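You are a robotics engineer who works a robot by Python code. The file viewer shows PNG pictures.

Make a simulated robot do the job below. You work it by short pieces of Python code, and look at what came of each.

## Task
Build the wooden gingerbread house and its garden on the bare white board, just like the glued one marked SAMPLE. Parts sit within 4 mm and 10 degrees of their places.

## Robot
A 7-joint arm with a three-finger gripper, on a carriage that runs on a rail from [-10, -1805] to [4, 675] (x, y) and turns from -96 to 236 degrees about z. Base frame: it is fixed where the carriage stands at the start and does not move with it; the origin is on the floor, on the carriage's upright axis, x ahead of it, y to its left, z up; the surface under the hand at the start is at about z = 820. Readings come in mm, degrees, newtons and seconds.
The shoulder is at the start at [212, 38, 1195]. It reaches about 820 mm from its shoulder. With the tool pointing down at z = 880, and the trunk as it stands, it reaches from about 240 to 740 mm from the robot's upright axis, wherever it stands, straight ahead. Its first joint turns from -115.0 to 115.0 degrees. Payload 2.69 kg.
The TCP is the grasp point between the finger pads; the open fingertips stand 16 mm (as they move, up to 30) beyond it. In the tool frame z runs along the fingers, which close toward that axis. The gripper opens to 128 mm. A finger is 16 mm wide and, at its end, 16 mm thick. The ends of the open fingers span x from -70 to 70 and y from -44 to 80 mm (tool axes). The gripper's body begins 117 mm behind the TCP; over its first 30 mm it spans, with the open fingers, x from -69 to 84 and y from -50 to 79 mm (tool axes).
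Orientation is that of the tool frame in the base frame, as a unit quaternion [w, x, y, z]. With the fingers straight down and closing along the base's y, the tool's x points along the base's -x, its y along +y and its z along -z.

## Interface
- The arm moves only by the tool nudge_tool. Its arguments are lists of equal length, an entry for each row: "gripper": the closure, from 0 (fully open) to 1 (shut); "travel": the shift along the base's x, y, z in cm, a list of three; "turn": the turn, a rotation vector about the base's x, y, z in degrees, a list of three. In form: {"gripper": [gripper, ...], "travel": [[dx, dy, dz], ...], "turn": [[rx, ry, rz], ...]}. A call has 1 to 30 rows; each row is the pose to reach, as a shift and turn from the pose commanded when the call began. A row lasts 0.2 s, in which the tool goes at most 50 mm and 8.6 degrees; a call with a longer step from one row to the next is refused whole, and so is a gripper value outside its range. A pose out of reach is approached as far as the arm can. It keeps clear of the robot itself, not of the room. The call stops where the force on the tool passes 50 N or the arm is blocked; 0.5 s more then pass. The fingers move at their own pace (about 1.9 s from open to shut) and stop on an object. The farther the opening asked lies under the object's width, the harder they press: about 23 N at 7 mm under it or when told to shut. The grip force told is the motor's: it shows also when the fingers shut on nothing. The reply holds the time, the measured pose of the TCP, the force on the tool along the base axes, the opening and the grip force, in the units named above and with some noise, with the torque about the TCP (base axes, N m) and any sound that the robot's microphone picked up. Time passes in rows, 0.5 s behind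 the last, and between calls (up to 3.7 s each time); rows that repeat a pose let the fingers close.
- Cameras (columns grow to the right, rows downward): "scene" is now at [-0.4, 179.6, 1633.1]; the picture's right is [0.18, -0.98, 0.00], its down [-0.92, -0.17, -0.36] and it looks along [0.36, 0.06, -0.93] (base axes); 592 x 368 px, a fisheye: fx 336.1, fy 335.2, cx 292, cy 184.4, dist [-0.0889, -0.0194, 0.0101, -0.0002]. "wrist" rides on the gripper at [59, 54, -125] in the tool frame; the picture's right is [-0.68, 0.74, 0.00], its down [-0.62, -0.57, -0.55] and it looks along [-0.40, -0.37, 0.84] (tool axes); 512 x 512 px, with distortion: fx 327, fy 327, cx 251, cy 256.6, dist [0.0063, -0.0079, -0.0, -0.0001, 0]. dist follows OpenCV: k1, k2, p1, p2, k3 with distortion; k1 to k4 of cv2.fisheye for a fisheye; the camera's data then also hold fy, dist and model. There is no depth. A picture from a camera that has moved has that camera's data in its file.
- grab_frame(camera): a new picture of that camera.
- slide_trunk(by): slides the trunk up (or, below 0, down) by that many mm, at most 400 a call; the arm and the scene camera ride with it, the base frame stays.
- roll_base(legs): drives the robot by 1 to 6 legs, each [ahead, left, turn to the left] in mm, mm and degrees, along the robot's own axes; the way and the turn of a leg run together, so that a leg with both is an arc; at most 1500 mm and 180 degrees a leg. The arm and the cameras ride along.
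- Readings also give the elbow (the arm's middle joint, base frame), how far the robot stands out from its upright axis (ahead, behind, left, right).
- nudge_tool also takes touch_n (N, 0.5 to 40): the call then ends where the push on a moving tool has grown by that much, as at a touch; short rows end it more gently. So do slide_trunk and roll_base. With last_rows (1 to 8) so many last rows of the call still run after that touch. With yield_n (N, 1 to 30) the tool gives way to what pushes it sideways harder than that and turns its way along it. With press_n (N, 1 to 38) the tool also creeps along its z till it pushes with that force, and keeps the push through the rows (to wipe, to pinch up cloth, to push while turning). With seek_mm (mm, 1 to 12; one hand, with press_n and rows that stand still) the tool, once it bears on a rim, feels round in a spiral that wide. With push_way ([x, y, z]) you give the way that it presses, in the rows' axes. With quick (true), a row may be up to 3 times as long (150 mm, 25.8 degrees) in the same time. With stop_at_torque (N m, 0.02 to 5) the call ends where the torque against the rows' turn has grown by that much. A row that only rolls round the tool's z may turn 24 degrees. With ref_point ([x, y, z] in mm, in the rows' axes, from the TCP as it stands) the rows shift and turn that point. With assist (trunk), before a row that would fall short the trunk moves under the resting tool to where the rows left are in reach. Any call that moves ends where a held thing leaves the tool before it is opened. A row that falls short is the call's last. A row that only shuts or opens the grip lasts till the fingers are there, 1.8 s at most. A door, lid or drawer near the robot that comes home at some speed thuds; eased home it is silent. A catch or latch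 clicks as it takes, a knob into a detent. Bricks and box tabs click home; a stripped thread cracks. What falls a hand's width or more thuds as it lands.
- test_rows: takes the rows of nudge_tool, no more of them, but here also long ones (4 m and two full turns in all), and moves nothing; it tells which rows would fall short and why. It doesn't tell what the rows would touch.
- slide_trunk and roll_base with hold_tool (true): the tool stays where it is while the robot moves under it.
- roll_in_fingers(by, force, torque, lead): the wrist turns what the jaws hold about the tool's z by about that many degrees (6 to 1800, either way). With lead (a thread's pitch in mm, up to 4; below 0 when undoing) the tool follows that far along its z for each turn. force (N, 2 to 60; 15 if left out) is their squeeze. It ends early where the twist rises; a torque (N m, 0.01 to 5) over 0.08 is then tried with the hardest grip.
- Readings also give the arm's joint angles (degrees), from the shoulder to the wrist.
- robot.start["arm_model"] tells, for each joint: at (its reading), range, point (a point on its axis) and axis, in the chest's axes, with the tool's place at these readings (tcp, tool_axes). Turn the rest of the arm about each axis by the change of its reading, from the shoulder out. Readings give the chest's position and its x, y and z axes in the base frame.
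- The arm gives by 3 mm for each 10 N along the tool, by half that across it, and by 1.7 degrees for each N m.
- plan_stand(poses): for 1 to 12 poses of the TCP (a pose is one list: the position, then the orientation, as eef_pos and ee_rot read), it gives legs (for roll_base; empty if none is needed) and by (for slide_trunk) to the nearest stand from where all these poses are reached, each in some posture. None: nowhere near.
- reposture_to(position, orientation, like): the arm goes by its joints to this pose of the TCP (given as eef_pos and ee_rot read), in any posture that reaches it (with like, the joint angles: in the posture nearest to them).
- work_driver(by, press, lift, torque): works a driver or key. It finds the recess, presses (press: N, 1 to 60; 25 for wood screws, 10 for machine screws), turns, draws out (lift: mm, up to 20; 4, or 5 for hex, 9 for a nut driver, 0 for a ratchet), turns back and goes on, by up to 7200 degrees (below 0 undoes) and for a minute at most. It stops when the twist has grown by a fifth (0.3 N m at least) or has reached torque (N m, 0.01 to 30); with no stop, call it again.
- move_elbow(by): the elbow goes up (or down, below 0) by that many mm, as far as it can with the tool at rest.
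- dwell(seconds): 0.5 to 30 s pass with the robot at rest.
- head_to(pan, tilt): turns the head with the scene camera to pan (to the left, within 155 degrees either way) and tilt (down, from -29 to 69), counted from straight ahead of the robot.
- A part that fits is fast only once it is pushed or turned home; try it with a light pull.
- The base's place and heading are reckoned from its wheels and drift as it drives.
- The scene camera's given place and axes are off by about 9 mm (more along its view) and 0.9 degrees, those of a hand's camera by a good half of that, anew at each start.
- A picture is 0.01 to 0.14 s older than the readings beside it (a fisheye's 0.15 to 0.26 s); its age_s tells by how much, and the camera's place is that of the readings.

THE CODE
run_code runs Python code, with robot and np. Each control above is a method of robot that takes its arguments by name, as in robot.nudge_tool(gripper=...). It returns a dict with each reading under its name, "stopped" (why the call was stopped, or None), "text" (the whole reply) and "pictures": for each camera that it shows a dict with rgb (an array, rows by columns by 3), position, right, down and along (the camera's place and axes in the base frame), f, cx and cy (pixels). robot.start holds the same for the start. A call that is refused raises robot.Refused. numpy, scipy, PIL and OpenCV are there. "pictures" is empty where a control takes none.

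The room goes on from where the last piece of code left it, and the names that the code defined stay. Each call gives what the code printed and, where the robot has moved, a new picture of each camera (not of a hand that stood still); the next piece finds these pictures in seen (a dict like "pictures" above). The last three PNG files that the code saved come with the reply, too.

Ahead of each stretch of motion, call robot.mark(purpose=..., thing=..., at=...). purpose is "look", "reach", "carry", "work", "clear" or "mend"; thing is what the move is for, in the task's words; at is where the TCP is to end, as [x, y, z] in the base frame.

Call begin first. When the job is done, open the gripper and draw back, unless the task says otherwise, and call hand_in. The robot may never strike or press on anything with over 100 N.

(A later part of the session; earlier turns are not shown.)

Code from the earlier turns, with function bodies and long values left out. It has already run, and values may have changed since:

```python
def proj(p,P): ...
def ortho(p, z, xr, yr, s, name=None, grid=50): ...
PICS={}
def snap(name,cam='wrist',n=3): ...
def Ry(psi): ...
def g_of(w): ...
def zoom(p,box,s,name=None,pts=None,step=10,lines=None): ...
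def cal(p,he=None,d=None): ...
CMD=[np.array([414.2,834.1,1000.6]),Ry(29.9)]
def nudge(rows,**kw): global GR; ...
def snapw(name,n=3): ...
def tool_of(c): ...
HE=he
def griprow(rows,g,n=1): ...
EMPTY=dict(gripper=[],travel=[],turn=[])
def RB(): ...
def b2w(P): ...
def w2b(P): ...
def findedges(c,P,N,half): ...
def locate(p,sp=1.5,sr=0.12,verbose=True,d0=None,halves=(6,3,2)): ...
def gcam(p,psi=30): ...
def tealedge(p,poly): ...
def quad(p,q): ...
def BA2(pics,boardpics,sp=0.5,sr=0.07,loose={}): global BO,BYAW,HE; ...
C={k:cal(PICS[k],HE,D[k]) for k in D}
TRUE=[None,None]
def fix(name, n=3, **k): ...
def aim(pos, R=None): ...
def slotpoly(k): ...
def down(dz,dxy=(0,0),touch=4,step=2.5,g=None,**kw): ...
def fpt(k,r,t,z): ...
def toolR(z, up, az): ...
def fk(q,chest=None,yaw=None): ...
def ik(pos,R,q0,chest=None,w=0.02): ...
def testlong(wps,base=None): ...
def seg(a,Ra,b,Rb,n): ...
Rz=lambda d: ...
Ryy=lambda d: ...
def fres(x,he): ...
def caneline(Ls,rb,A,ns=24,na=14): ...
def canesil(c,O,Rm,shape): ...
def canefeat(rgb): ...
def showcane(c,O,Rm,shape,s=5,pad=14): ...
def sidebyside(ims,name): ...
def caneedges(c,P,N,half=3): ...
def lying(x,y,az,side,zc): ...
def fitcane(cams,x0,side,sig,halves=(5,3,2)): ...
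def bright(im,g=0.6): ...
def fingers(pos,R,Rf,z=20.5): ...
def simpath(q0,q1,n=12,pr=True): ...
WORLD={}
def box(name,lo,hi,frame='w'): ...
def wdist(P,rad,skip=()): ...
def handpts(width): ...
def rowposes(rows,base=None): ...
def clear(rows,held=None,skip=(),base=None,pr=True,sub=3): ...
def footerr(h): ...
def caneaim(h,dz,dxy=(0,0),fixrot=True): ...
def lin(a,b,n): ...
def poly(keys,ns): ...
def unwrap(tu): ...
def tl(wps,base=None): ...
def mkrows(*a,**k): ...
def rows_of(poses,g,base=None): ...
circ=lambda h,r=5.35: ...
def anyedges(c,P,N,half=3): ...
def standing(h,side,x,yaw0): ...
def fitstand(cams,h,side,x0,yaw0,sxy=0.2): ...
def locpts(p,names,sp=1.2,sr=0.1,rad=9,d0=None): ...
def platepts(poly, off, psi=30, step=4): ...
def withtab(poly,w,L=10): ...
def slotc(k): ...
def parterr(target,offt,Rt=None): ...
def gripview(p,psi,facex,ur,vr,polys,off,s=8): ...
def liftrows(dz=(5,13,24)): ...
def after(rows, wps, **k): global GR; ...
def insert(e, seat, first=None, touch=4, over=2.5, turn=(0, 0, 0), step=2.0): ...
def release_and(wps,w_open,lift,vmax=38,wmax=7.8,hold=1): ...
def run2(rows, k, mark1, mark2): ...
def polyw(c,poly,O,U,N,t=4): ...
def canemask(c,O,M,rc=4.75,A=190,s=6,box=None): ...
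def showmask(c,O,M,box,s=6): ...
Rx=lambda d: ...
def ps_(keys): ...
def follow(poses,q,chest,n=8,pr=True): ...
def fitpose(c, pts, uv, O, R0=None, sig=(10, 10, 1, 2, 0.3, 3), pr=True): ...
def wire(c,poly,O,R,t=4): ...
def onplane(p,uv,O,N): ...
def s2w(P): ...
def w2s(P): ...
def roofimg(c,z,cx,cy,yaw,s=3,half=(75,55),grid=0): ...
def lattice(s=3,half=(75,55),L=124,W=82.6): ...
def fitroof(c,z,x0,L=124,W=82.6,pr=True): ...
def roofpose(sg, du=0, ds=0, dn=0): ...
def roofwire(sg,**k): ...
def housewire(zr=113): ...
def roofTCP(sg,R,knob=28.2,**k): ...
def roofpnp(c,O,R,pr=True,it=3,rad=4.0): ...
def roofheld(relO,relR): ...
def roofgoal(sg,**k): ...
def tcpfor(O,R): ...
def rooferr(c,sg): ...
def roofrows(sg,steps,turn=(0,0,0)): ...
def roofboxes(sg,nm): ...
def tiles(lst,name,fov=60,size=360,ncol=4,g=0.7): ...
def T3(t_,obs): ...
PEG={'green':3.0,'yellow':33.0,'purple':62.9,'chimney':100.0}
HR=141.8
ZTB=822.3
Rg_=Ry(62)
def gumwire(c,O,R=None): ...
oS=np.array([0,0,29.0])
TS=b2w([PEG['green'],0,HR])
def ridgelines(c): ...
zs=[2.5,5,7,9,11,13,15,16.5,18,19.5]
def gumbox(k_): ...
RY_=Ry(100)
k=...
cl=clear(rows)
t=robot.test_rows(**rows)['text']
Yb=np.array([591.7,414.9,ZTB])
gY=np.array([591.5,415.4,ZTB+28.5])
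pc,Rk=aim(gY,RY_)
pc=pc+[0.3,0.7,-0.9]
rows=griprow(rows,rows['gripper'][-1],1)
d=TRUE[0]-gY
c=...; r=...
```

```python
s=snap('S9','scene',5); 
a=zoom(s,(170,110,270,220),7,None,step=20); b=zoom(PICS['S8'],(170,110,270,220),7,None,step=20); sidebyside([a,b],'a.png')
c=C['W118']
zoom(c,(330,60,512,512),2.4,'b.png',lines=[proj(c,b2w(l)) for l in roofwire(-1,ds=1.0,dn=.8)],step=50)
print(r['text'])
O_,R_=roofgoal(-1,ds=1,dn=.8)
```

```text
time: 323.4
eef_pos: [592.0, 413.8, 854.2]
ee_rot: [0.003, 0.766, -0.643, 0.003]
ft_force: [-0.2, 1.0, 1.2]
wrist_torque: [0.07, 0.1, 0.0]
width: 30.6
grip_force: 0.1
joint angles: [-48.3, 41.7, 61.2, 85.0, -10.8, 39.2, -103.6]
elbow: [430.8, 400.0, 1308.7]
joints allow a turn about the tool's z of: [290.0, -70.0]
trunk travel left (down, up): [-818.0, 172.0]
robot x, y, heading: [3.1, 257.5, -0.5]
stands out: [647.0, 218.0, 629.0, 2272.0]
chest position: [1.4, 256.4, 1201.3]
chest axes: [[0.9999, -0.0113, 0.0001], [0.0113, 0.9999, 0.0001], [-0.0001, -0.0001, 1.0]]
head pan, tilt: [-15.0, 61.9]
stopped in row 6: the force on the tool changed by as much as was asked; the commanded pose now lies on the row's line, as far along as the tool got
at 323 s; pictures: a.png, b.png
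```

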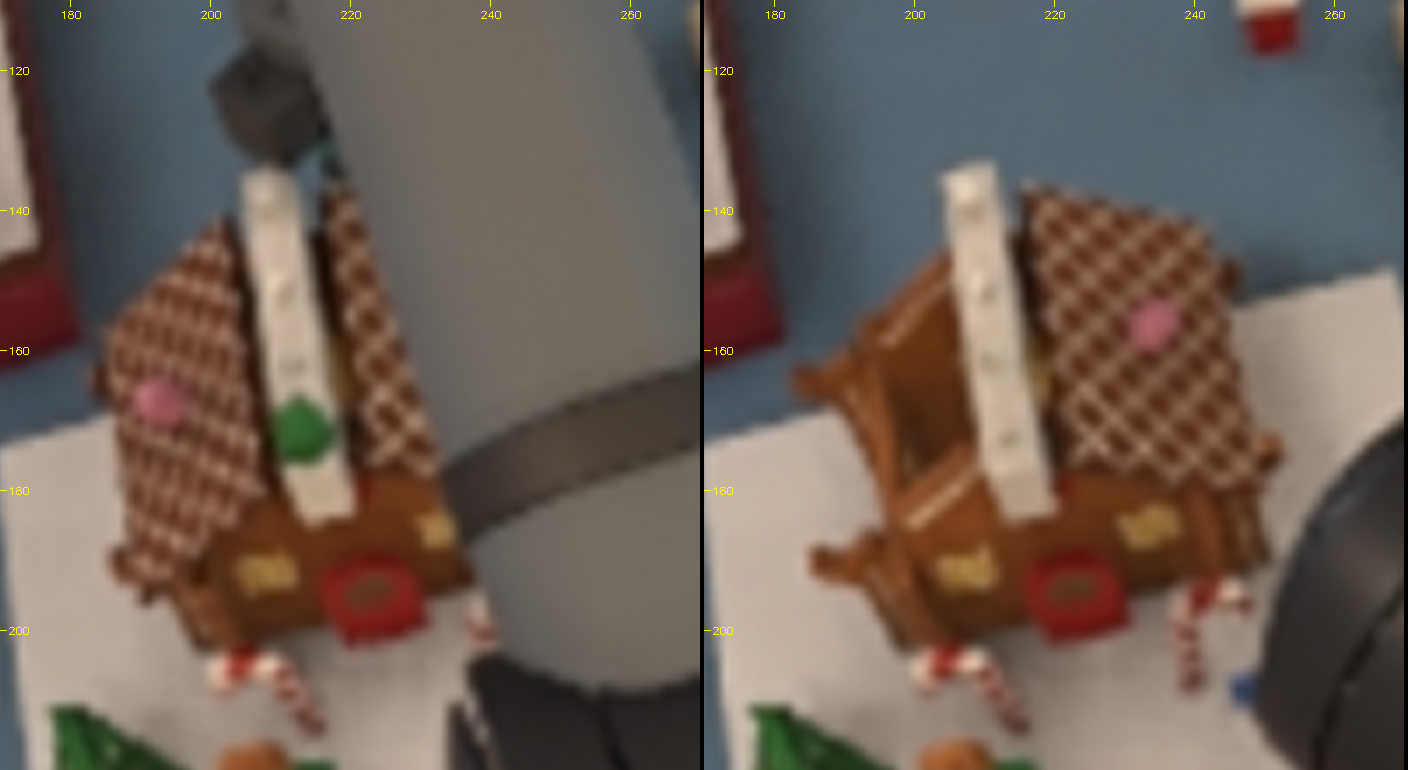

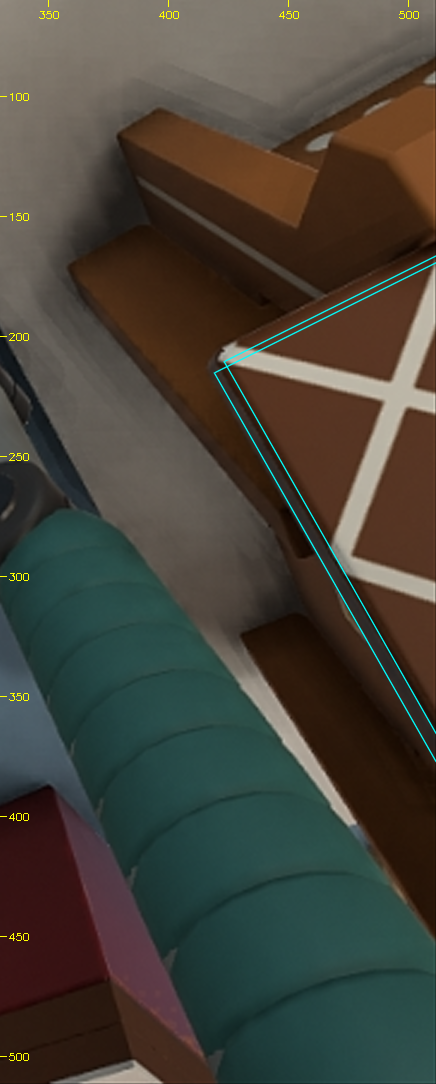

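```python
r=nudge(griprow(EMPTY,1.0,2)); c=fix('W119',sp=1.5,sr=0.15)
zoom(c,(190,170,320,290),8,'a.png',lines=gumwire(c,np.array([TRUE[0][0],TRUE[0][1],ZTB])))
# where is the box on the hand? use scene pictures with a clear view of the hand
ims=[]
for k_ in('S1','S0'):
    ims.append(zoom(PICS[k_],(380,50,500,190) if k_=='S1' else (230,20,370,180),5,None,step=20))
sidebyside(ims,'b.png'); print(TRUE[1].inv().apply(b2w([119.3,-8.8,HR])-TRUE[0]),TRUE[1].inv().apply(b2w([119.3,8.8,HR])-TRUE[0]))
```

```text
t 324.3 pos [592.0, 413.8, 854.2] rotvec vs down [ -0.3   0.1 100. ] F [-0.6, 0.3, 0.5] T [0.02, 0.06, 0.04] w 18.0 gf 23.0 J [-48.3, 41.7, 61.2, 85.0, -10.7, 39.2, -103.7] STOP: None
    ['mean force: [0.01, 0.15, 0.01]', "joints allow a turn about the tool's z of: [290.0, -70.0]"]
    meas-plan [0. 0. 0.] [-0.1  0.   0. ]
W119 cam in tool (meas, cmd) [  57.3   53.3 -125.2] [  57.1   53.2 -125.4]
locate: n 26 mad 0.07 d [-0.61 -0.   -0.02 -0.    0.02 -0.07  0.01] tool [591.98 415.35 853.85] [-0.25  0.33 99.99]
[ -51.0785256    42.09128916 -130.11967449] [ -68.39237205   38.93246254 -130.23163539]
at 324 s; pictures: scene, wrist, a.png, b.png
```

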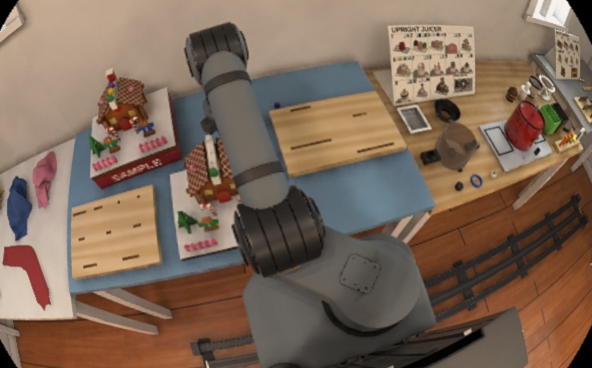

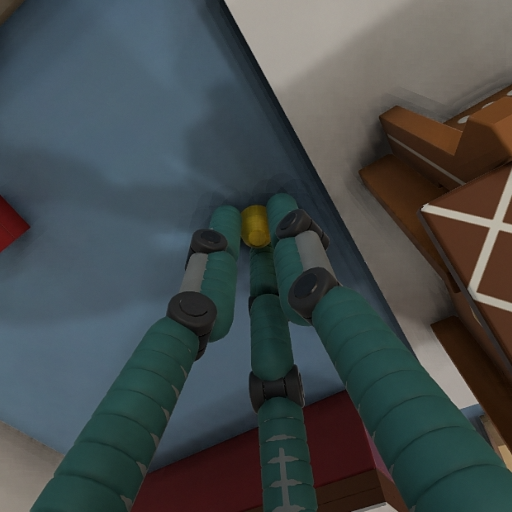

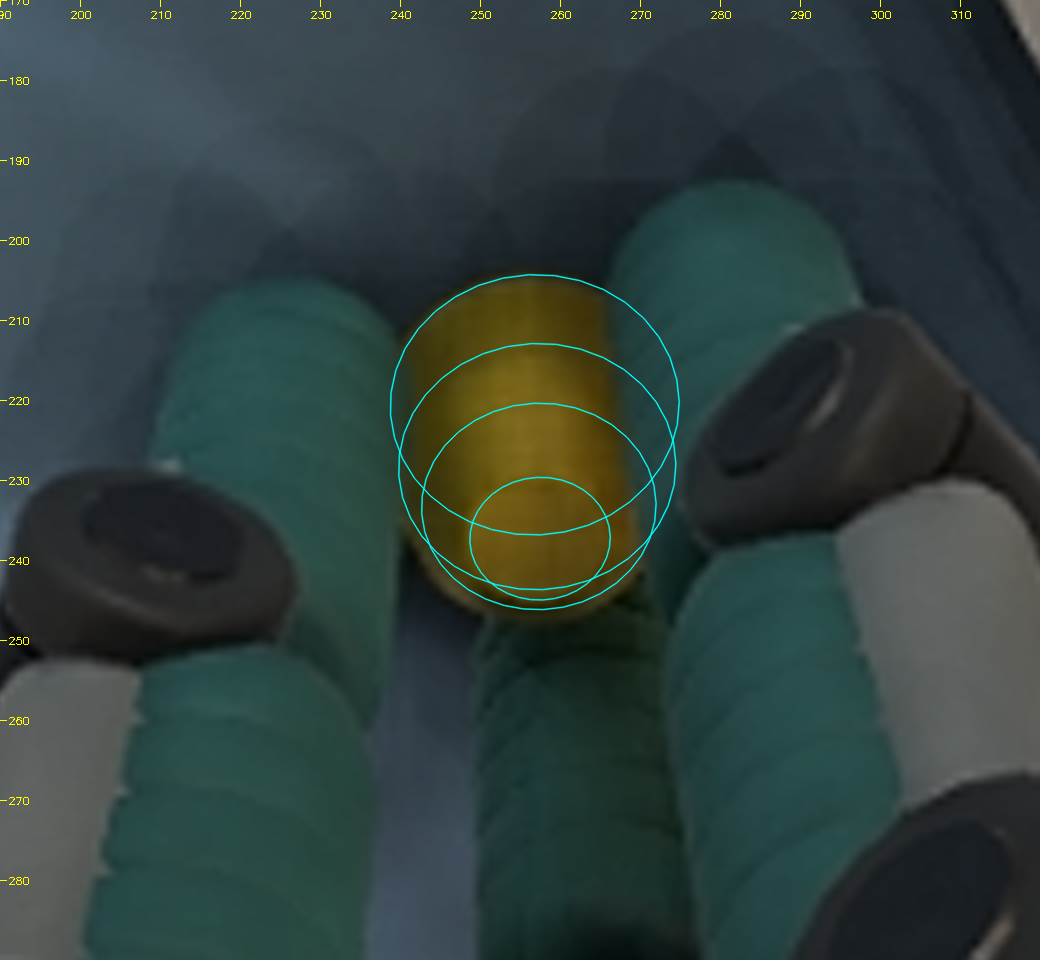

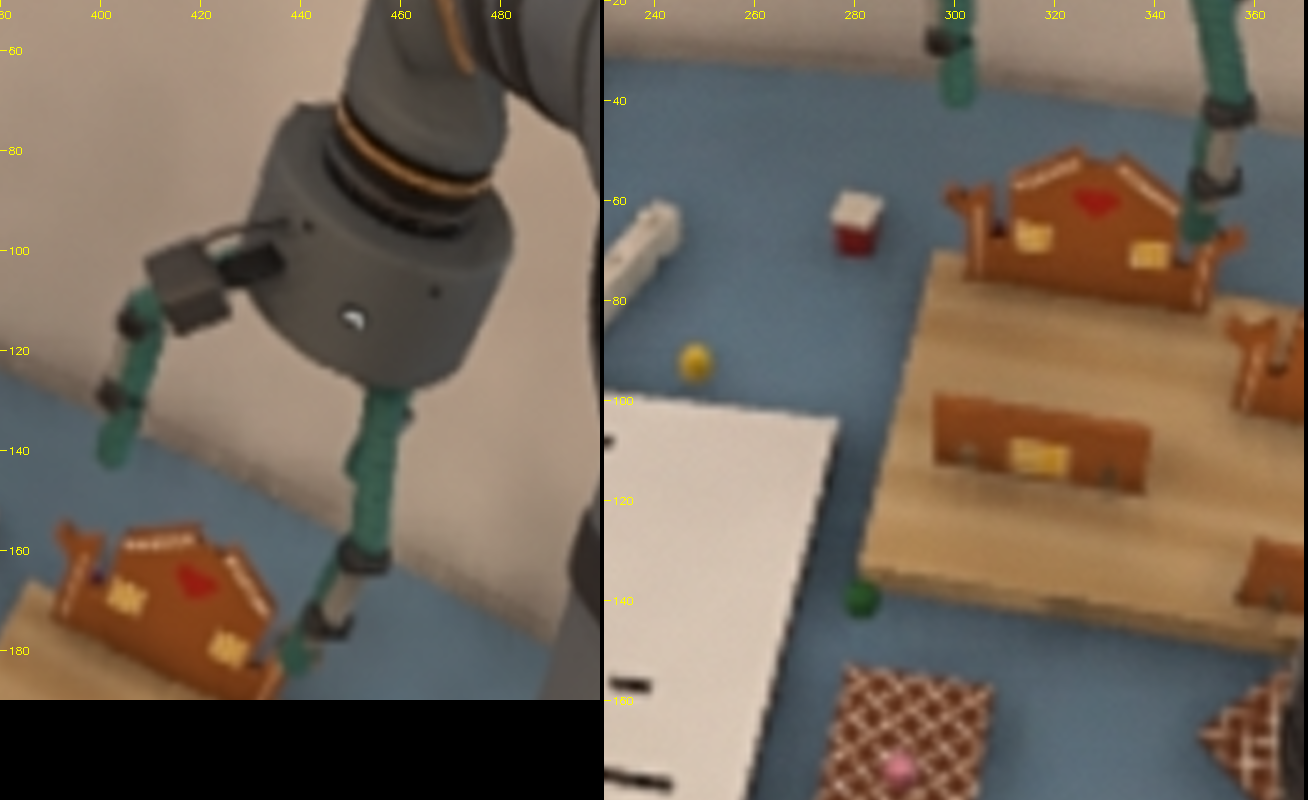

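```python
_hp0=handpts
def handpts(width):
    P,r_,L=_hp0(width); return np.r_[P,[[-52,45,-146],[-52,45,-160]]],np.r_[r_,23,23],L+['box2']*2
oS=np.array([0,0,31.4]); heldS=(np.array([[0,0,21.4]]),np.array([10.5]))
RYp=Ry(50); TS=b2w([PEG['yellow'],0,HR]); hov=TS+[0,0,31.4+14.5]
CMD[0]=np.array([591.9,415.0,853.9])
lift=dict(gripper=[1.]*3,travel=[[0.05,-0.03,.5],[0.15,-0.1,1.8],[0.2,-0.2,4.2]],turn=[[0,0,0]]*3)
rows=after(lift,[([590,416,985],Ry(86),1),([545,432,1052],Ry(66),1),(hov+[14,-8,14],Ry(52),1),(hov,RYp,1)],vmax=36); rows=griprow(rows,1,1)
cl=clear(rows,heldS); t=robot.test_rows(**rows)['text']; print(t); assert t.startswith('every') and min(o[0] for o in cl[3:])>3
robot.mark(purpose='carry',thing='yellow gumdrop',at=(TS+oS).round(1).tolist())
r=nudge(rows)
c=fix('W120',sp=1.5,sr=0.15); e=parterr(TS,oS,RYp); print(TRUE[0]-CMD[0])
zoom(c,(170,100,370,340),4.5,'a.png',lines=ridgelines(c)[:1]+gumwire(c,TRUE[0]+TRUE[1].apply(oS))[::3]+gumwire(c,b2w([PEG['green'],0,HR]))[::3])
for sg in(-1,1):
    try: O_,R_=roofpnp(c,*roofgoal(sg,ds=.5,dn=.9)); o,up,n=roofpose(sg); d=RB().inv().apply(O_-roofgoal(sg)[0]); print(sg,np.round([d[0],d@up,d@n],2))
    except Exception as ex_: print(ex_)
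```

```text
clearance [(-8.5, 'peg_chimney', 'box2'), (-3.7, 'peg_chimney', 'box2'), (10.5, 'peg_chimney', 'box2'), 22, 22, 25, 22, 25, 29, 24, 17, (4.0, 'g_green', 'finger1'), (4.0, 'g_green', 'finger1')]
every row is in reach
t 327.2 pos [457.0, 467.2, 1029.6] rotvec vs down [ 0.1  0.4 50.2] F [0.2, -0.5, 0.2] T [0.04, 0.02, 0.02] w 18.3 gf 22.9 J [-68.4, 56.6, 24.7, 109.5, -14.2, 53.8, -53.2] STOP: None
    ["joints allow a turn about the tool's z of: [230.0, -130.0]"]
    meas-plan [ 1.5 -1.3 -0. ] [-0.   0.4  0.2]
W120 cam in tool (meas, cmd) [  59.4   55.6 -125.9] [  58.9   52.8 -126.4]
locate: n 59 mad 0.07 d [ 0.17  0.16 -0.24  0.    0.03  0.02 -0.05] tool [ 456.38  467.93 1030.13] [ 0.13  0.22 50.17]
part-target [ 0.79 -0.55 15.03] [0.03 0.24 0.17]
[ 0.92376598 -0.56574032  0.5259175 ]
roof n 26 res 0.08 O [477.96 417.92 947.33] rot [39.95 -0.02 -0.42]
-1 [ 0.8  -0.92  1.58]
roof n 16 res 0.07 O [477.45 517.52 948.02] rot [-39.92   0.23  -0.31]
1 [-0.3   0.51  1.28]
at 327 s; pictures: scene, wrist, a.png
```

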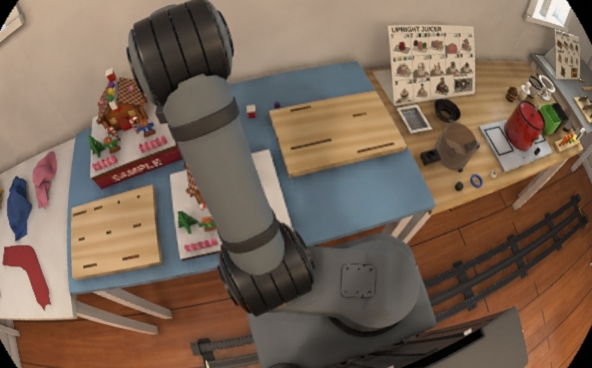

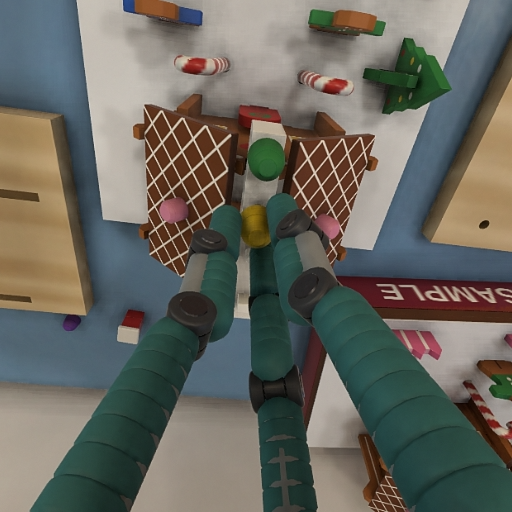

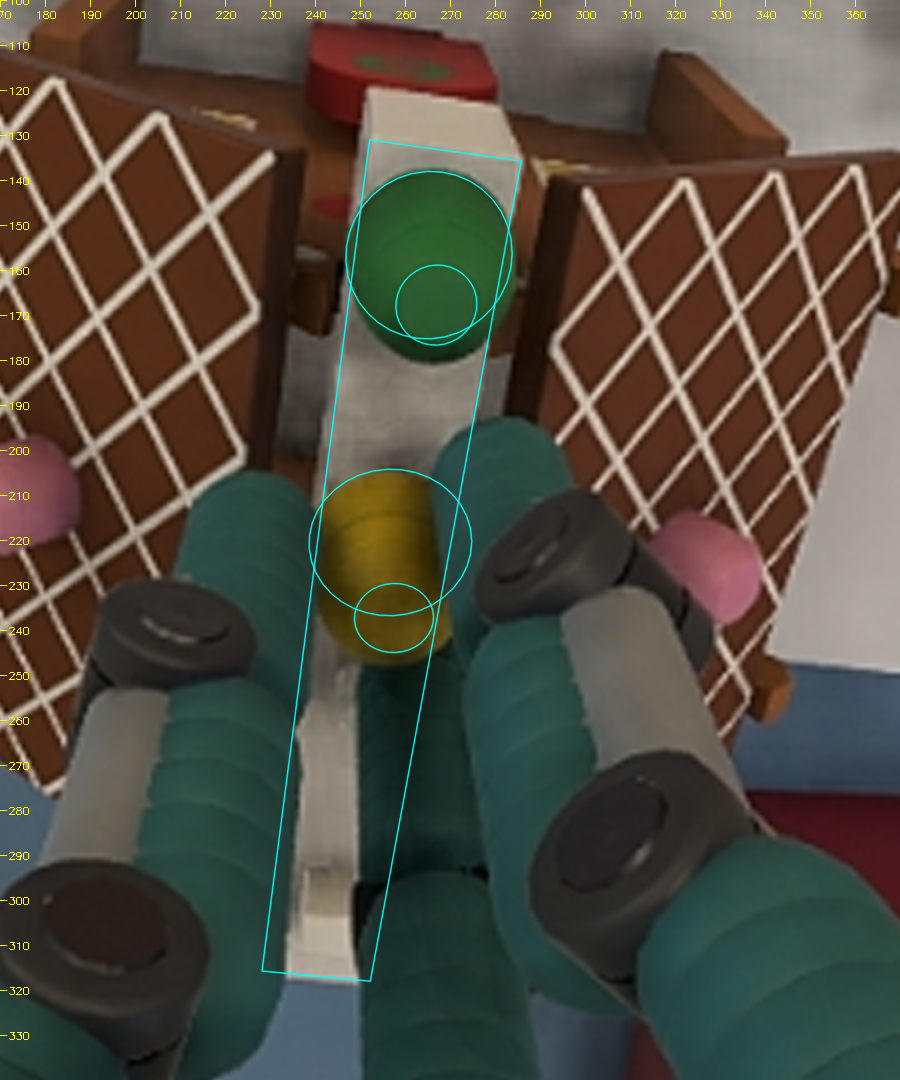

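```python
zs=[2.5,5,7,9,11,13,14.5,16,17.5,19]
rows=dict(gripper=[1.0]*len(zs),travel=[[0.0,0.04,-z/10] for z in zs],turn=[[0,-0.1,0]]*len(zs))
r=nudge(rows,touch_n=5)
c=fix('W121',sp=1.5,sr=0.15); e=parterr(TS,oS,RYp); print(TRUE[0]-CMD[0])
zoom(c,(190,130,330,290),6.5,'a.png',lines=ridgelines(c)[:1]+gumwire(c,TS)[::3]+gumwire(c,b2w([PEG['green'],0,HR]))[::3])
```

```text
t 329.5 pos [456.0, 469.1, 1016.7] rotvec vs down [ 0.1  0.4 50.2] F [0.1, 0.9, 0.3] T [0.0, -0.02, 0.04] w 18.0 gf 23.0 J [-68.8, 57.0, 26.4, 110.6, -13.2, 50.4, -52.4] STOP: stopped in row 9: the force on the tool changed by as much as was asked; the commanded pose now lies on the row's line, as far along as the tool got
    ["joints allow a turn about the tool's z of: [230.0, -130.0]", "stopped in row 9: the force on the tool changed by as much as was asked; the commanded pose now lies on the row's line, as far along as the tool got"]
    meas-plan [0.5 0.2 6.1] [-0.   0.5  0.2]
W121 cam in tool (meas, cmd) [  59.9   54.9 -125.6] [  59.3   54.  -126.2]
locate: n 58 mad 0.09 d [ 0.03 -0.1  -1.13  0.09 -0.06 -0.03 -0.  ] tool [ 455.55  468.83 1016.12] [ 0.1   0.17 50.24]
part-target [-0.01  0.34  1.02] [0.02 0.19 0.24]
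[-0.44785704 -0.26591928 -0.57622446]
at 329 s; pictures: scene, wrist, a.png
```

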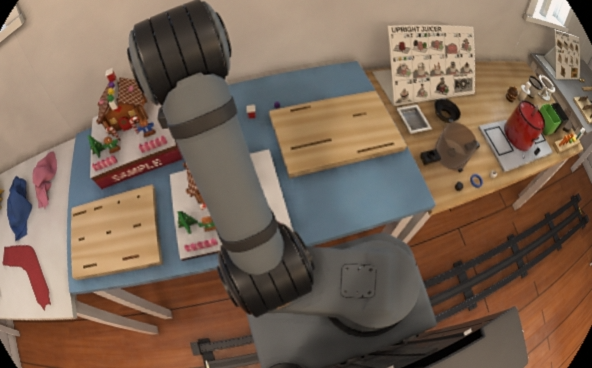

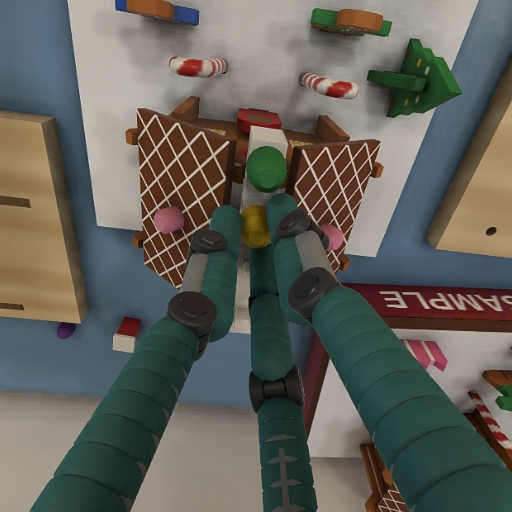

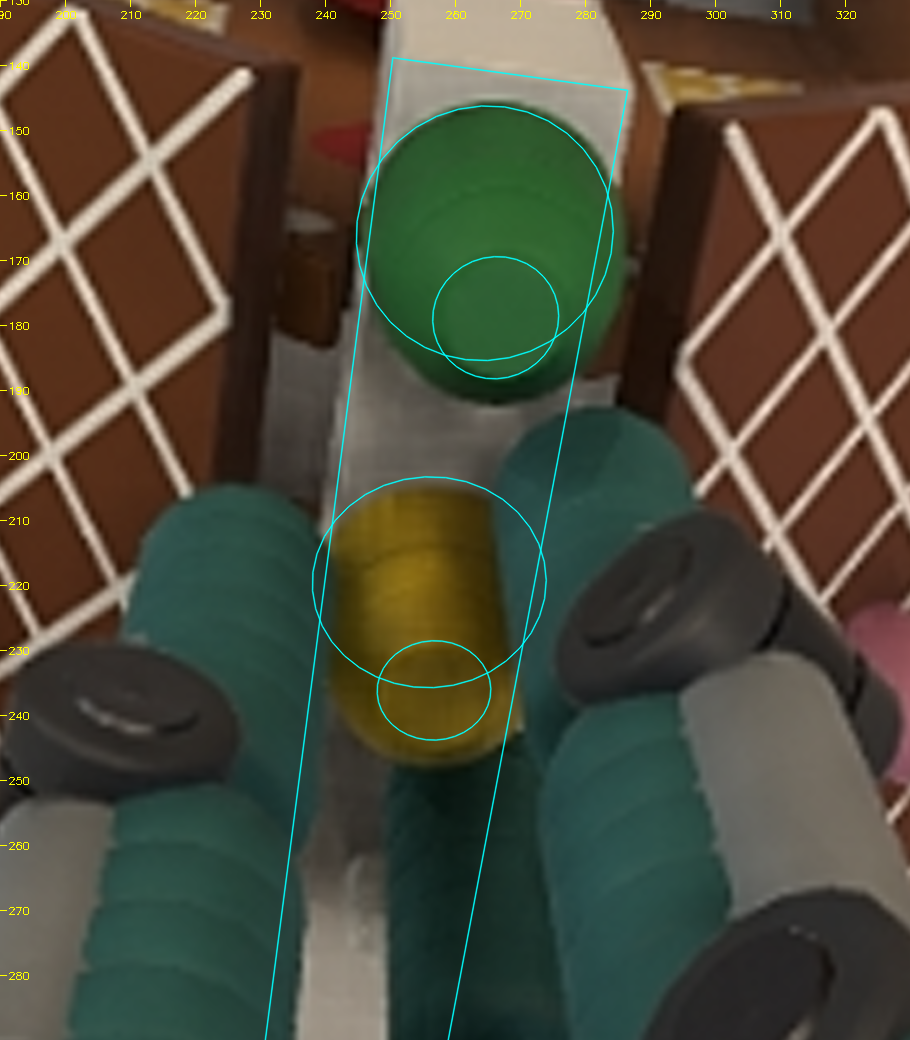

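```python
WORLD.pop('purple'); WORLD.pop('peg_yellow'); gumbox('yellow')
CMD[0]=np.array([455.6,468.8,1016.2])
RP_=Ry(30); gP=np.array([724.2,251.6,ZTB+29])
rows,k=release_and([([520,420,1050],Ry(45),g_of(29)),(gP+[-20,16,90],Ry(32),g_of(30)),(gP+[0,0,44],RP_,g_of(30))],24,26)
cl=clear(rows); t=robot.test_rows(**rows)['text']; print(t); print(tl([(gP+[0,0,44],RP_),(gP,RP_)]))
clear(rows_of([(gP+[0,0,20],RP_),(gP,RP_)],g_of(29),base=(gP+[0,0,42],RP_)),base=(gP+[0,0,42],RP_),skip=('table',))
assert t.startswith('every') and min(o[0] for o in cl[4:])>7
r=run2(rows,k,dict(purpose='clear',thing='yellow gumdrop',at=[455.6,468.8,1042]),dict(purpose='reach',thing='purple gumdrop',at=gP.round(1).tolist()))
p=snapw('W122'); c=cal(p,HE); C['W122']=c; TRUE[0],TRUE[1]=tool_of(c); print(TRUE[0]-CMD[0])
Pb=np.array([723.9,251.6,ZTB]); zoom(c,(200,120,320,250),8,'a.png',lines=gumwire(c,Pb)+[proj(c,[[701,200,848],[701,285,848]])])
```

```text
clearance [(-0.2, 'g_green', 'finger1'), (-0.2, 'g_green', 'finger1'), (0.8, 'g_green', 'finger1'), (8.1, 'g_green', 'finger1'), (13.5, 'g_yellow', 'finger1'), 15, 33, 40, 43, 54, 72, 80, 68, 56, 34, 22, 22]
every row is in reach
every row is in reach
clearance [(4.5, 'trayR', 'finger1'), (4.0, 'trayR', 'finger1')]
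t 331.0 pos [454.5, 467.3, 1041.6] rotvec vs down [ 0.1  0.4 50.2] F [-0.1, -0.7, -0.9] T [-0.01, 0.02, 0.01] w 24.5 gf 0.0 J [-67.5, 55.5, 22.8, 109.3, -14.9, 56.1, -53.8] STOP: None
    ["joints allow a turn about the tool's z of: [230.0, -130.0]"]
    meas-plan [-1.1 -1.5 -0.6] [-0.   0.5  0.2]
t 334.0 pos [725.5, 249.8, 896.3] rotvec vs down [ 0.1  0.5 30.1] F [-0.3, -0.7, -0.1] T [0.02, 0.0, -0.01] w 29.3 gf 0.0 J [-13.8, 17.9, 75.9, 37.8, -22.3, 78.9, -57.1] STOP: None
    ["joints allow a turn about the tool's z of: [240.0, -120.0]"]
    meas-plan [ 1.3 -1.8  1. ] [-0.   0.5  0.1]
W122 cam in tool (meas, cmd) [  60.    55.9 -124.6] [  59.    53.1 -126.3]
[-0.15834191 -1.08823876  0.42653828]
at 334 s; pictures: scene, wrist, a.png
```

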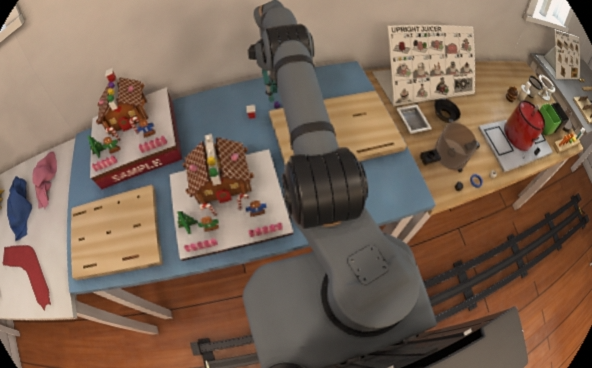

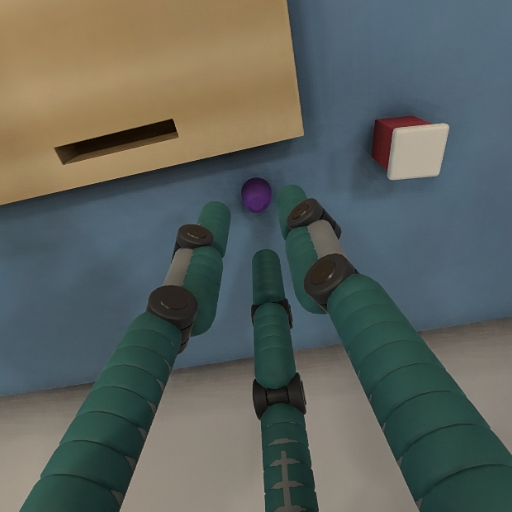

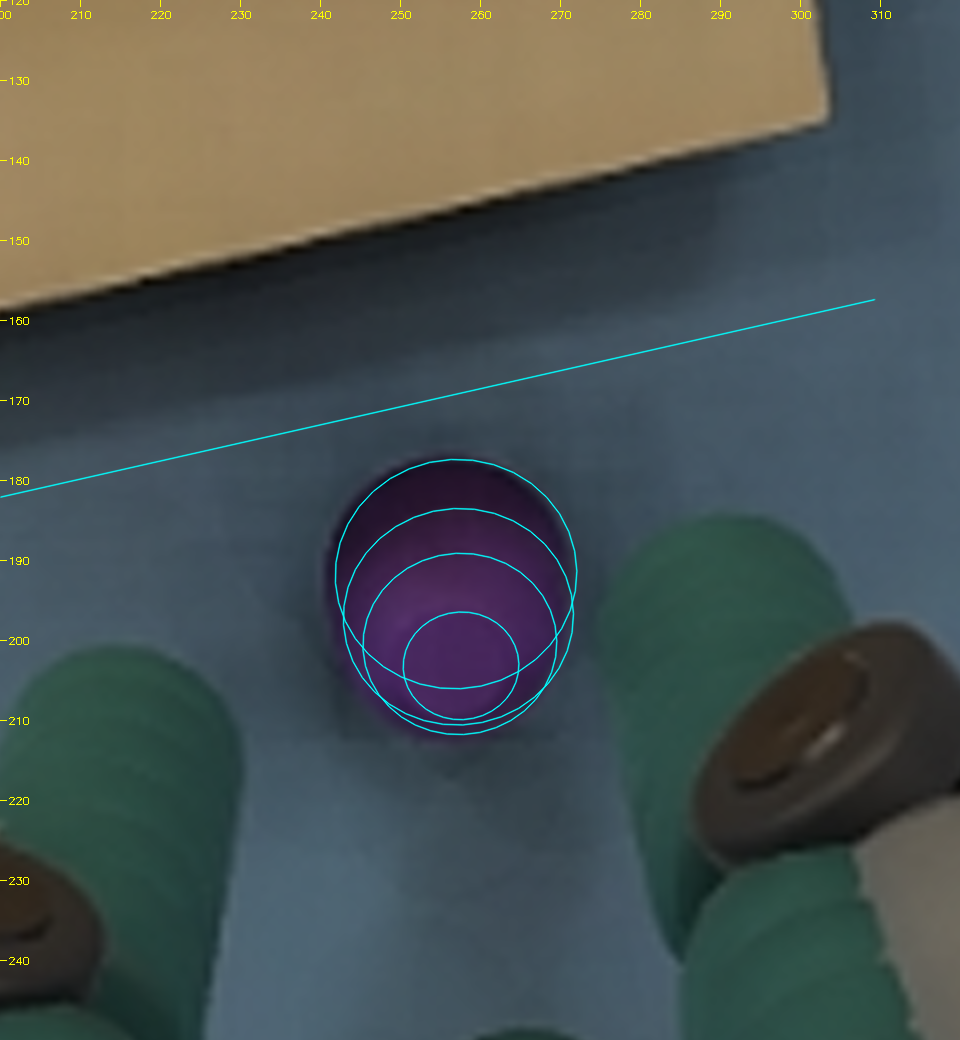

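```python
box('trayR',[453.2,-98,820],[689,285.7,848])
gP=np.array([724.1,251.0,ZTB+29.2]); pc,Rk=aim(gP,RP_); pc=pc+[0,-0.4,0]; print(pc-CMD[0])
rows=mkrows([(pc+[0,0,20],Rk,g_of(31)),(pc,Rk,g_of(30))],13,7); rows=griprow(rows,rows['gripper'][-1],1)
robot.mark(purpose='reach',thing='purple gumdrop',at=gP.round(1).tolist())
r=nudge(rows,touch_n=3)
p=snapw('W123'); c=cal(p,HE); C['W123']=c; TRUE[0],TRUE[1]=tool_of(c); d=TRUE[0]-gP; print(d)
if abs(d[2])<2 and np.linalg.norm(d[:2])<3:
    r=nudge(griprow(EMPTY,1.0,2)); p=snapw('W124'); c=cal(p,HE); C['W124']=c; TRUE[0],TRUE[1]=tool_of(c); print(TRUE[0])
    zoom(c,(190,170,320,290),8,'a.png',lines=gumwire(c,np.array([TRUE[0][0],TRUE[0][1],ZTB])))
```

```text
[  0.05834191   0.08823876 -44.22653828]
t 336.2 pos [725.9, 251.8, 852.6] rotvec vs down [-0.1 -0.2 30. ] F [1.7, -0.5, -0.4] T [-0.02, -0.05, -0.01] w 30.6 gf 0.0 J [-15.6, 20.1, 82.9, 34.0, -20.8, 74.1, -55.8] STOP: None
    ["joints allow a turn about the tool's z of: [230.0, -120.0]"]
    meas-plan [1.6 0.1 1.5] [-0.   0.2  0.1]
W123 cam in tool (meas, cmd) [  60.4   53.5 -124.6] [  58.6   52.6 -126.3]
[ 0.88519221 -1.03765149  0.26177148]
t 337.1 pos [725.9, 251.8, 852.6] rotvec vs down [-0.1 -0.2 30. ] F [-0.7, -0.2, -0.5] T [0.02, 0.05, -0.01] w 19.0 gf 22.2 J [-15.6, 20.1, 82.9, 34.0, -20.8, 74.1, -55.8] STOP: None
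    ['mean force: [-0.02, 0.17, 0.16]', "joints allow a turn about the tool's z of: [230.0, -120.0]"]
    meas-plan [1.6 0.1 1.5] [-0.   0.2  0.1]
W124 cam in tool (meas, cmd) [  60.5   53.5 -124.6] [  58.7   52.6 -126.3]
[724.88519221 249.96234851 851.76177148]
at 337 s; pictures: scene, wrist, a.png
```

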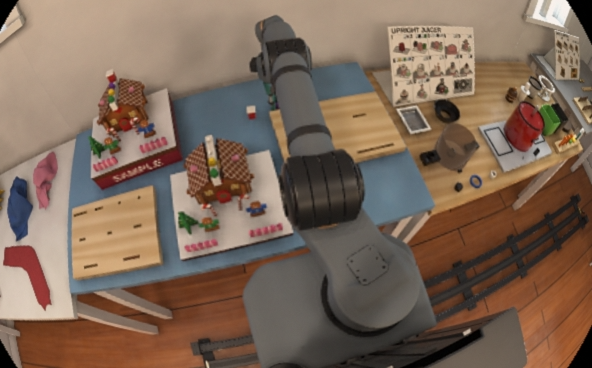

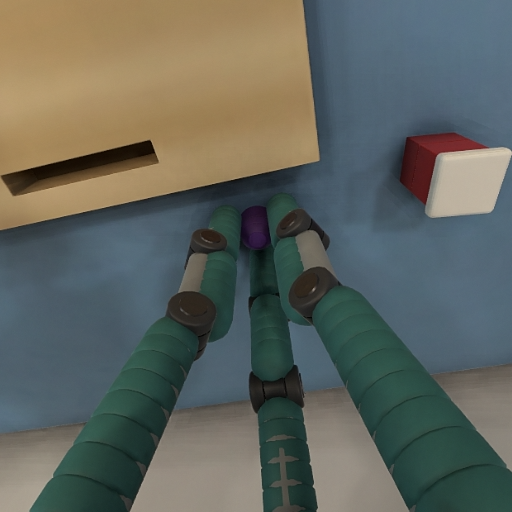

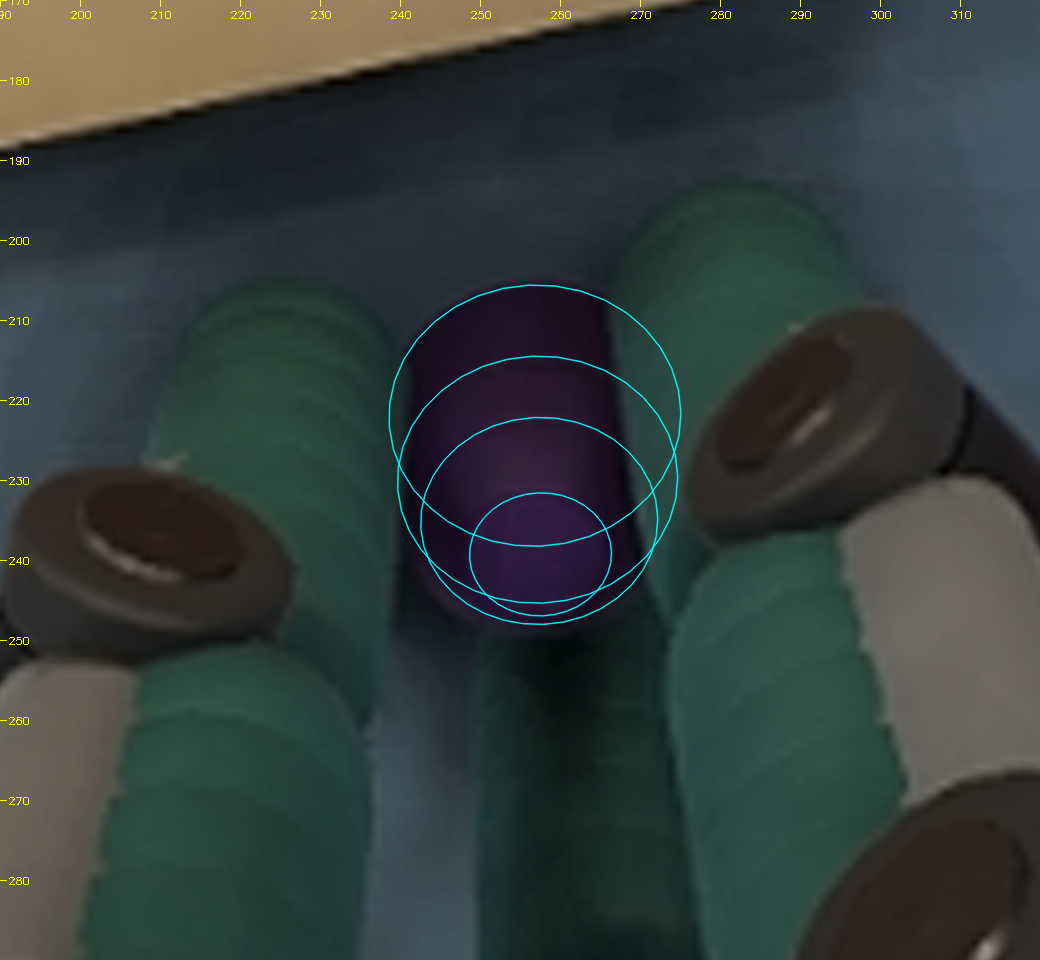

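```python
oS=np.array([0,0,29.0]); heldS=(np.array([[0,0,19.0]]),np.array([10.5]))
TS=b2w([PEG['purple'],0,HR]); hov=TS+[0,0,29+15]
rows=after(liftrows((5,18,40)),[([660,300,975],RP_,1),([545,415,1050],RP_,1),(hov+[6,-10,12],RP_,1),(hov,RP_,1)],vmax=38); rows=griprow(rows,1,1)
cl=clear(rows,heldS); t=robot.test_rows(**rows)['text']; print(t); assert t.startswith('every') and min(o[0] for o in cl[3:])>3
robot.mark(purpose='carry',thing='purple gumdrop',at=(TS+oS).round(1).tolist())
r=nudge(rows)
c=fix('W125',sp=1.5,sr=0.15); e=parterr(TS,oS,RP_); print(TRUE[0]-CMD[0])
zoom(c,(150,50,370,340),3.6,'a.png',lines=ridgelines(c)[:1]+gumwire(c,TRUE[0]+TRUE[1].apply(oS))[::3]+gumwire(c,b2w([PEG['green'],0,HR]))[::3]+gumwire(c,b2w([PEG['yellow'],0,HR]))[::3])
```

```text
clearance [(0.7, 'table', 'held'), (8.4, 'table', 'held'), 20, 28, 38, 52, 74, 93, 81, 63, 50, 40, 25, 17, (5.8, 'peg_purple', 'held'), (5.8, 'peg_purple', 'held')]
every row is in reach
t 340.5 pos [485.9, 469.4, 1024.8] rotvec vs down [ 0.   0.6 30.1] F [-0.1, -0.3, -0.1] T [0.0, 0.05, -0.06] w 19.0 gf 23.1 J [-68.8, 57.7, 30.5, 101.0, -15.2, 57.2, -34.9] STOP: None
    ["joints allow a turn about the tool's z of: [210.0, -150.0]"]
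    meas-plan [ 0.5  1.1 -2.9] [-0.1  0.6  0.1]
W125 cam in tool (meas, cmd) [  60.1   55.4 -126.8] [  58.    55.6 -124.6]
locate: n 55 mad 0.09 d [ 0.82  0.76 -1.05  0.01 -0.05 -0.04 -0.04] tool [ 485.47  470.57 1025.33] [ 0.08  0.46 30.07]
part-target [-0.12  2.23 12.63] [-0.04  0.46  0.07]
[ 0.11619961  2.25178974 -2.3722811 ]
at 341 s; pictures: scene, wrist, a.png
```

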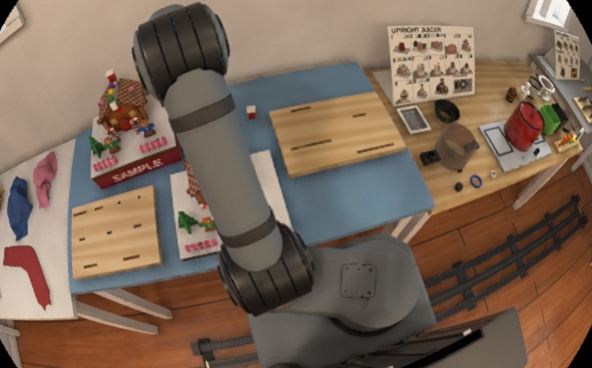

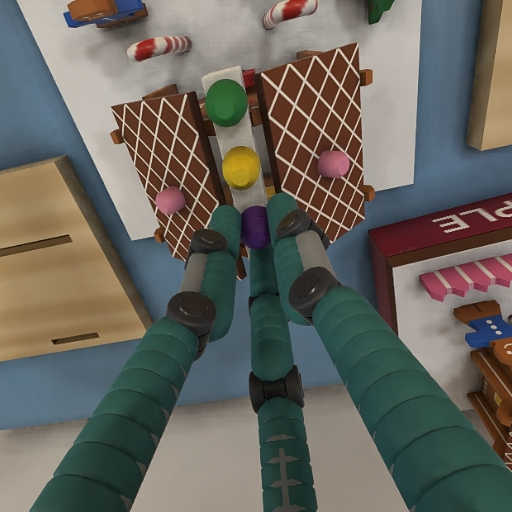

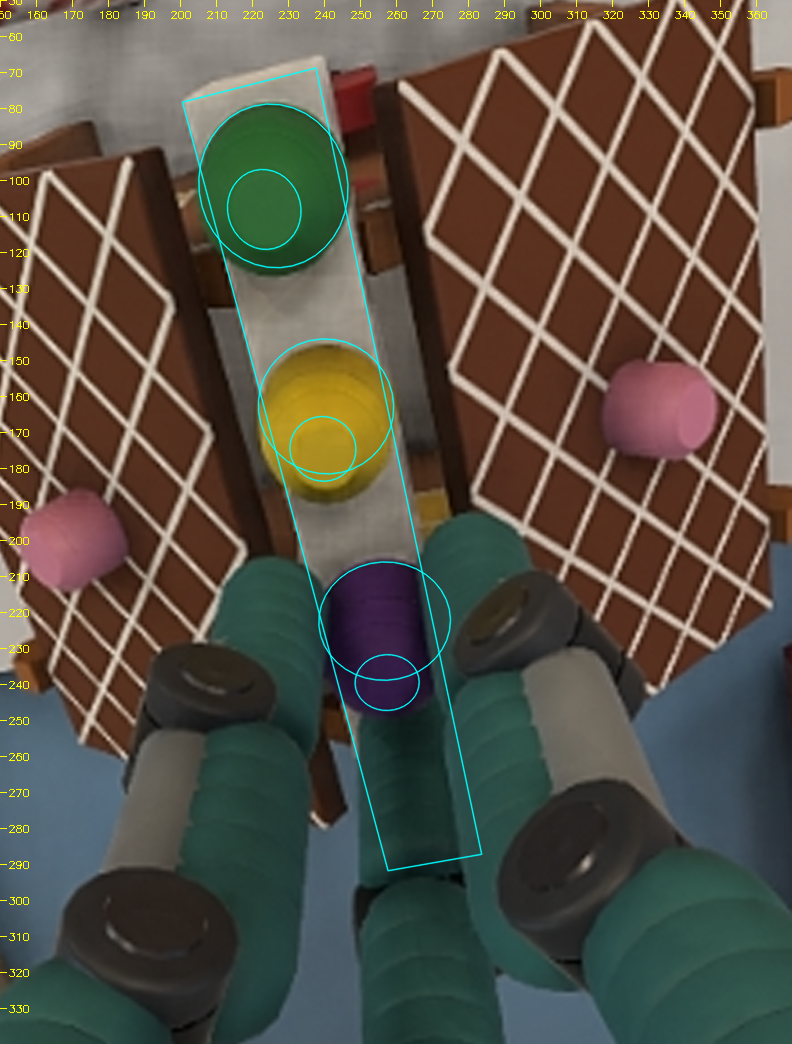

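```python
rows=dict(gripper=[1.0]*2,travel=[[0.0,-0.17,-0.2]]*2,turn=[[0,-0.3,0]]*2)
r=nudge(rows,touch_n=4)
c=fix('W126',sp=1.5,sr=0.15); e=parterr(TS,oS,RP_); print(TRUE[0]-CMD[0])
if np.linalg.norm(e[:2])<1.6 and not r['stopped']:
    zs=list(np.arange(1.5,e[2]+3.6,1.8))
    rows=dict(gripper=[1.0]*len(zs),travel=[[-e[0]/10*.8,-e[1]/10*.8,-z/10] for z in zs],turn=[[0,0,0]]*len(zs))
    r=nudge(rows,touch_n=5)
    c=fix('W127',sp=1.5,sr=0.15); e=parterr(TS,oS,RP_); print(TRUE[0]-CMD[0])
```

```text
t 341.1 pos [483.8, 466.8, 1023.2] rotvec vs down [-0.1  0.  30.1] F [0.2, -0.6, -0.3] T [0.01, -0.04, 0.01] w 19.0 gf 22.8 J [-69.2, 58.3, 30.3, 101.8, -15.0, 55.9, -34.7] STOP: None
    ["joints allow a turn about the tool's z of: [210.0, -150.0]"]
    meas-plan [-1.6  0.2 -2.5] [-0.1  0.3  0.1]
W126 cam in tool (meas, cmd) [  57.1   54.3 -127.1] [  57.9   55.  -124.9]
locate: n 52 mad 0.06 d [-0.51  0.43 -1.03  0.02 -0.01  0.04 -0.02] tool [ 484.97  467.99 1023.9 ] [-0.07  0.01 30.07]
part-target [-0.38 -0.36 11.2 ] [-0.06 -0.01  0.07]
[-0.38468613  1.37340264 -1.80205818]
t 343.0 pos [486.3, 465.9, 1013.5] rotvec vs down [-0.1  0.  30. ] F [-0.8, 0.6, 4.7] T [0.02, -0.08, 0.02] w 19.0 gf 23.0 J [-69.3, 58.6, 31.9, 102.1, -14.3, 53.6, -34.1] STOP: None
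    ["joints allow a turn about the tool's z of: [210.0, -150.0]"]
    meas-plan [ 0.6 -1.   1.9] [-0.1  0.3  0. ]
W127 cam in tool (meas, cmd) [  58.6   54.4 -125.1] [  57.9   53.1 -127.3]
locate: n 52 mad 0.1 d [-0.22  1.33 -0.34  0.06  0.01 -0.04 -0.03] tool [ 486.71  467.38 1013.06] [-0.13 -0.09 30.04]
part-target [ 1.42 -0.99  0.35] [-0.1  -0.12  0.04]
[1.05101639 0.47410822 1.45214165]
at 343 s; pictures: scene, wrist
```

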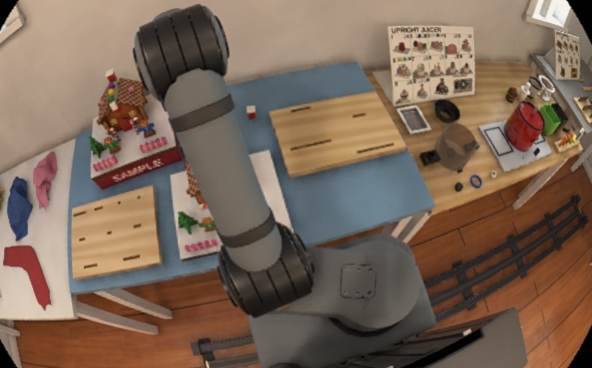

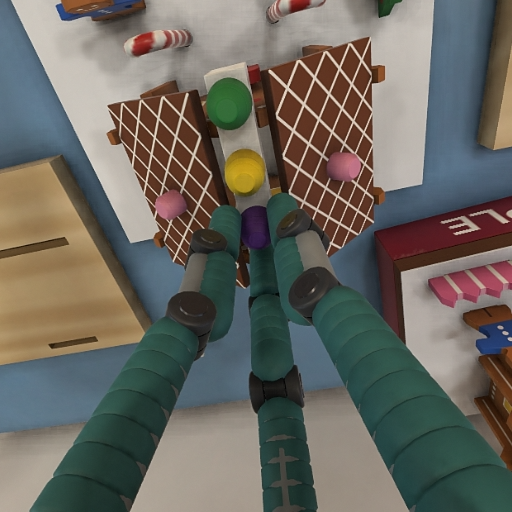

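```python
ims=[ortho(C[k_],859.8,(685,730),(315,360),12,None,grid=5) for k_ in('W122','W124')]; sidebyside(ims,'a.png')
c=C['W127']; zoom(c,(150,50,370,340),3.6,'b.png',lines=ridgelines(c)[:1]+gumwire(c,TS)[::3]+gumwire(c,b2w([PEG['green'],0,HR]))[::3]+gumwire(c,b2w([PEG['yellow'],0,HR]))[::3])
```

```text
at 343 s; pictures: a.png, b.png
```

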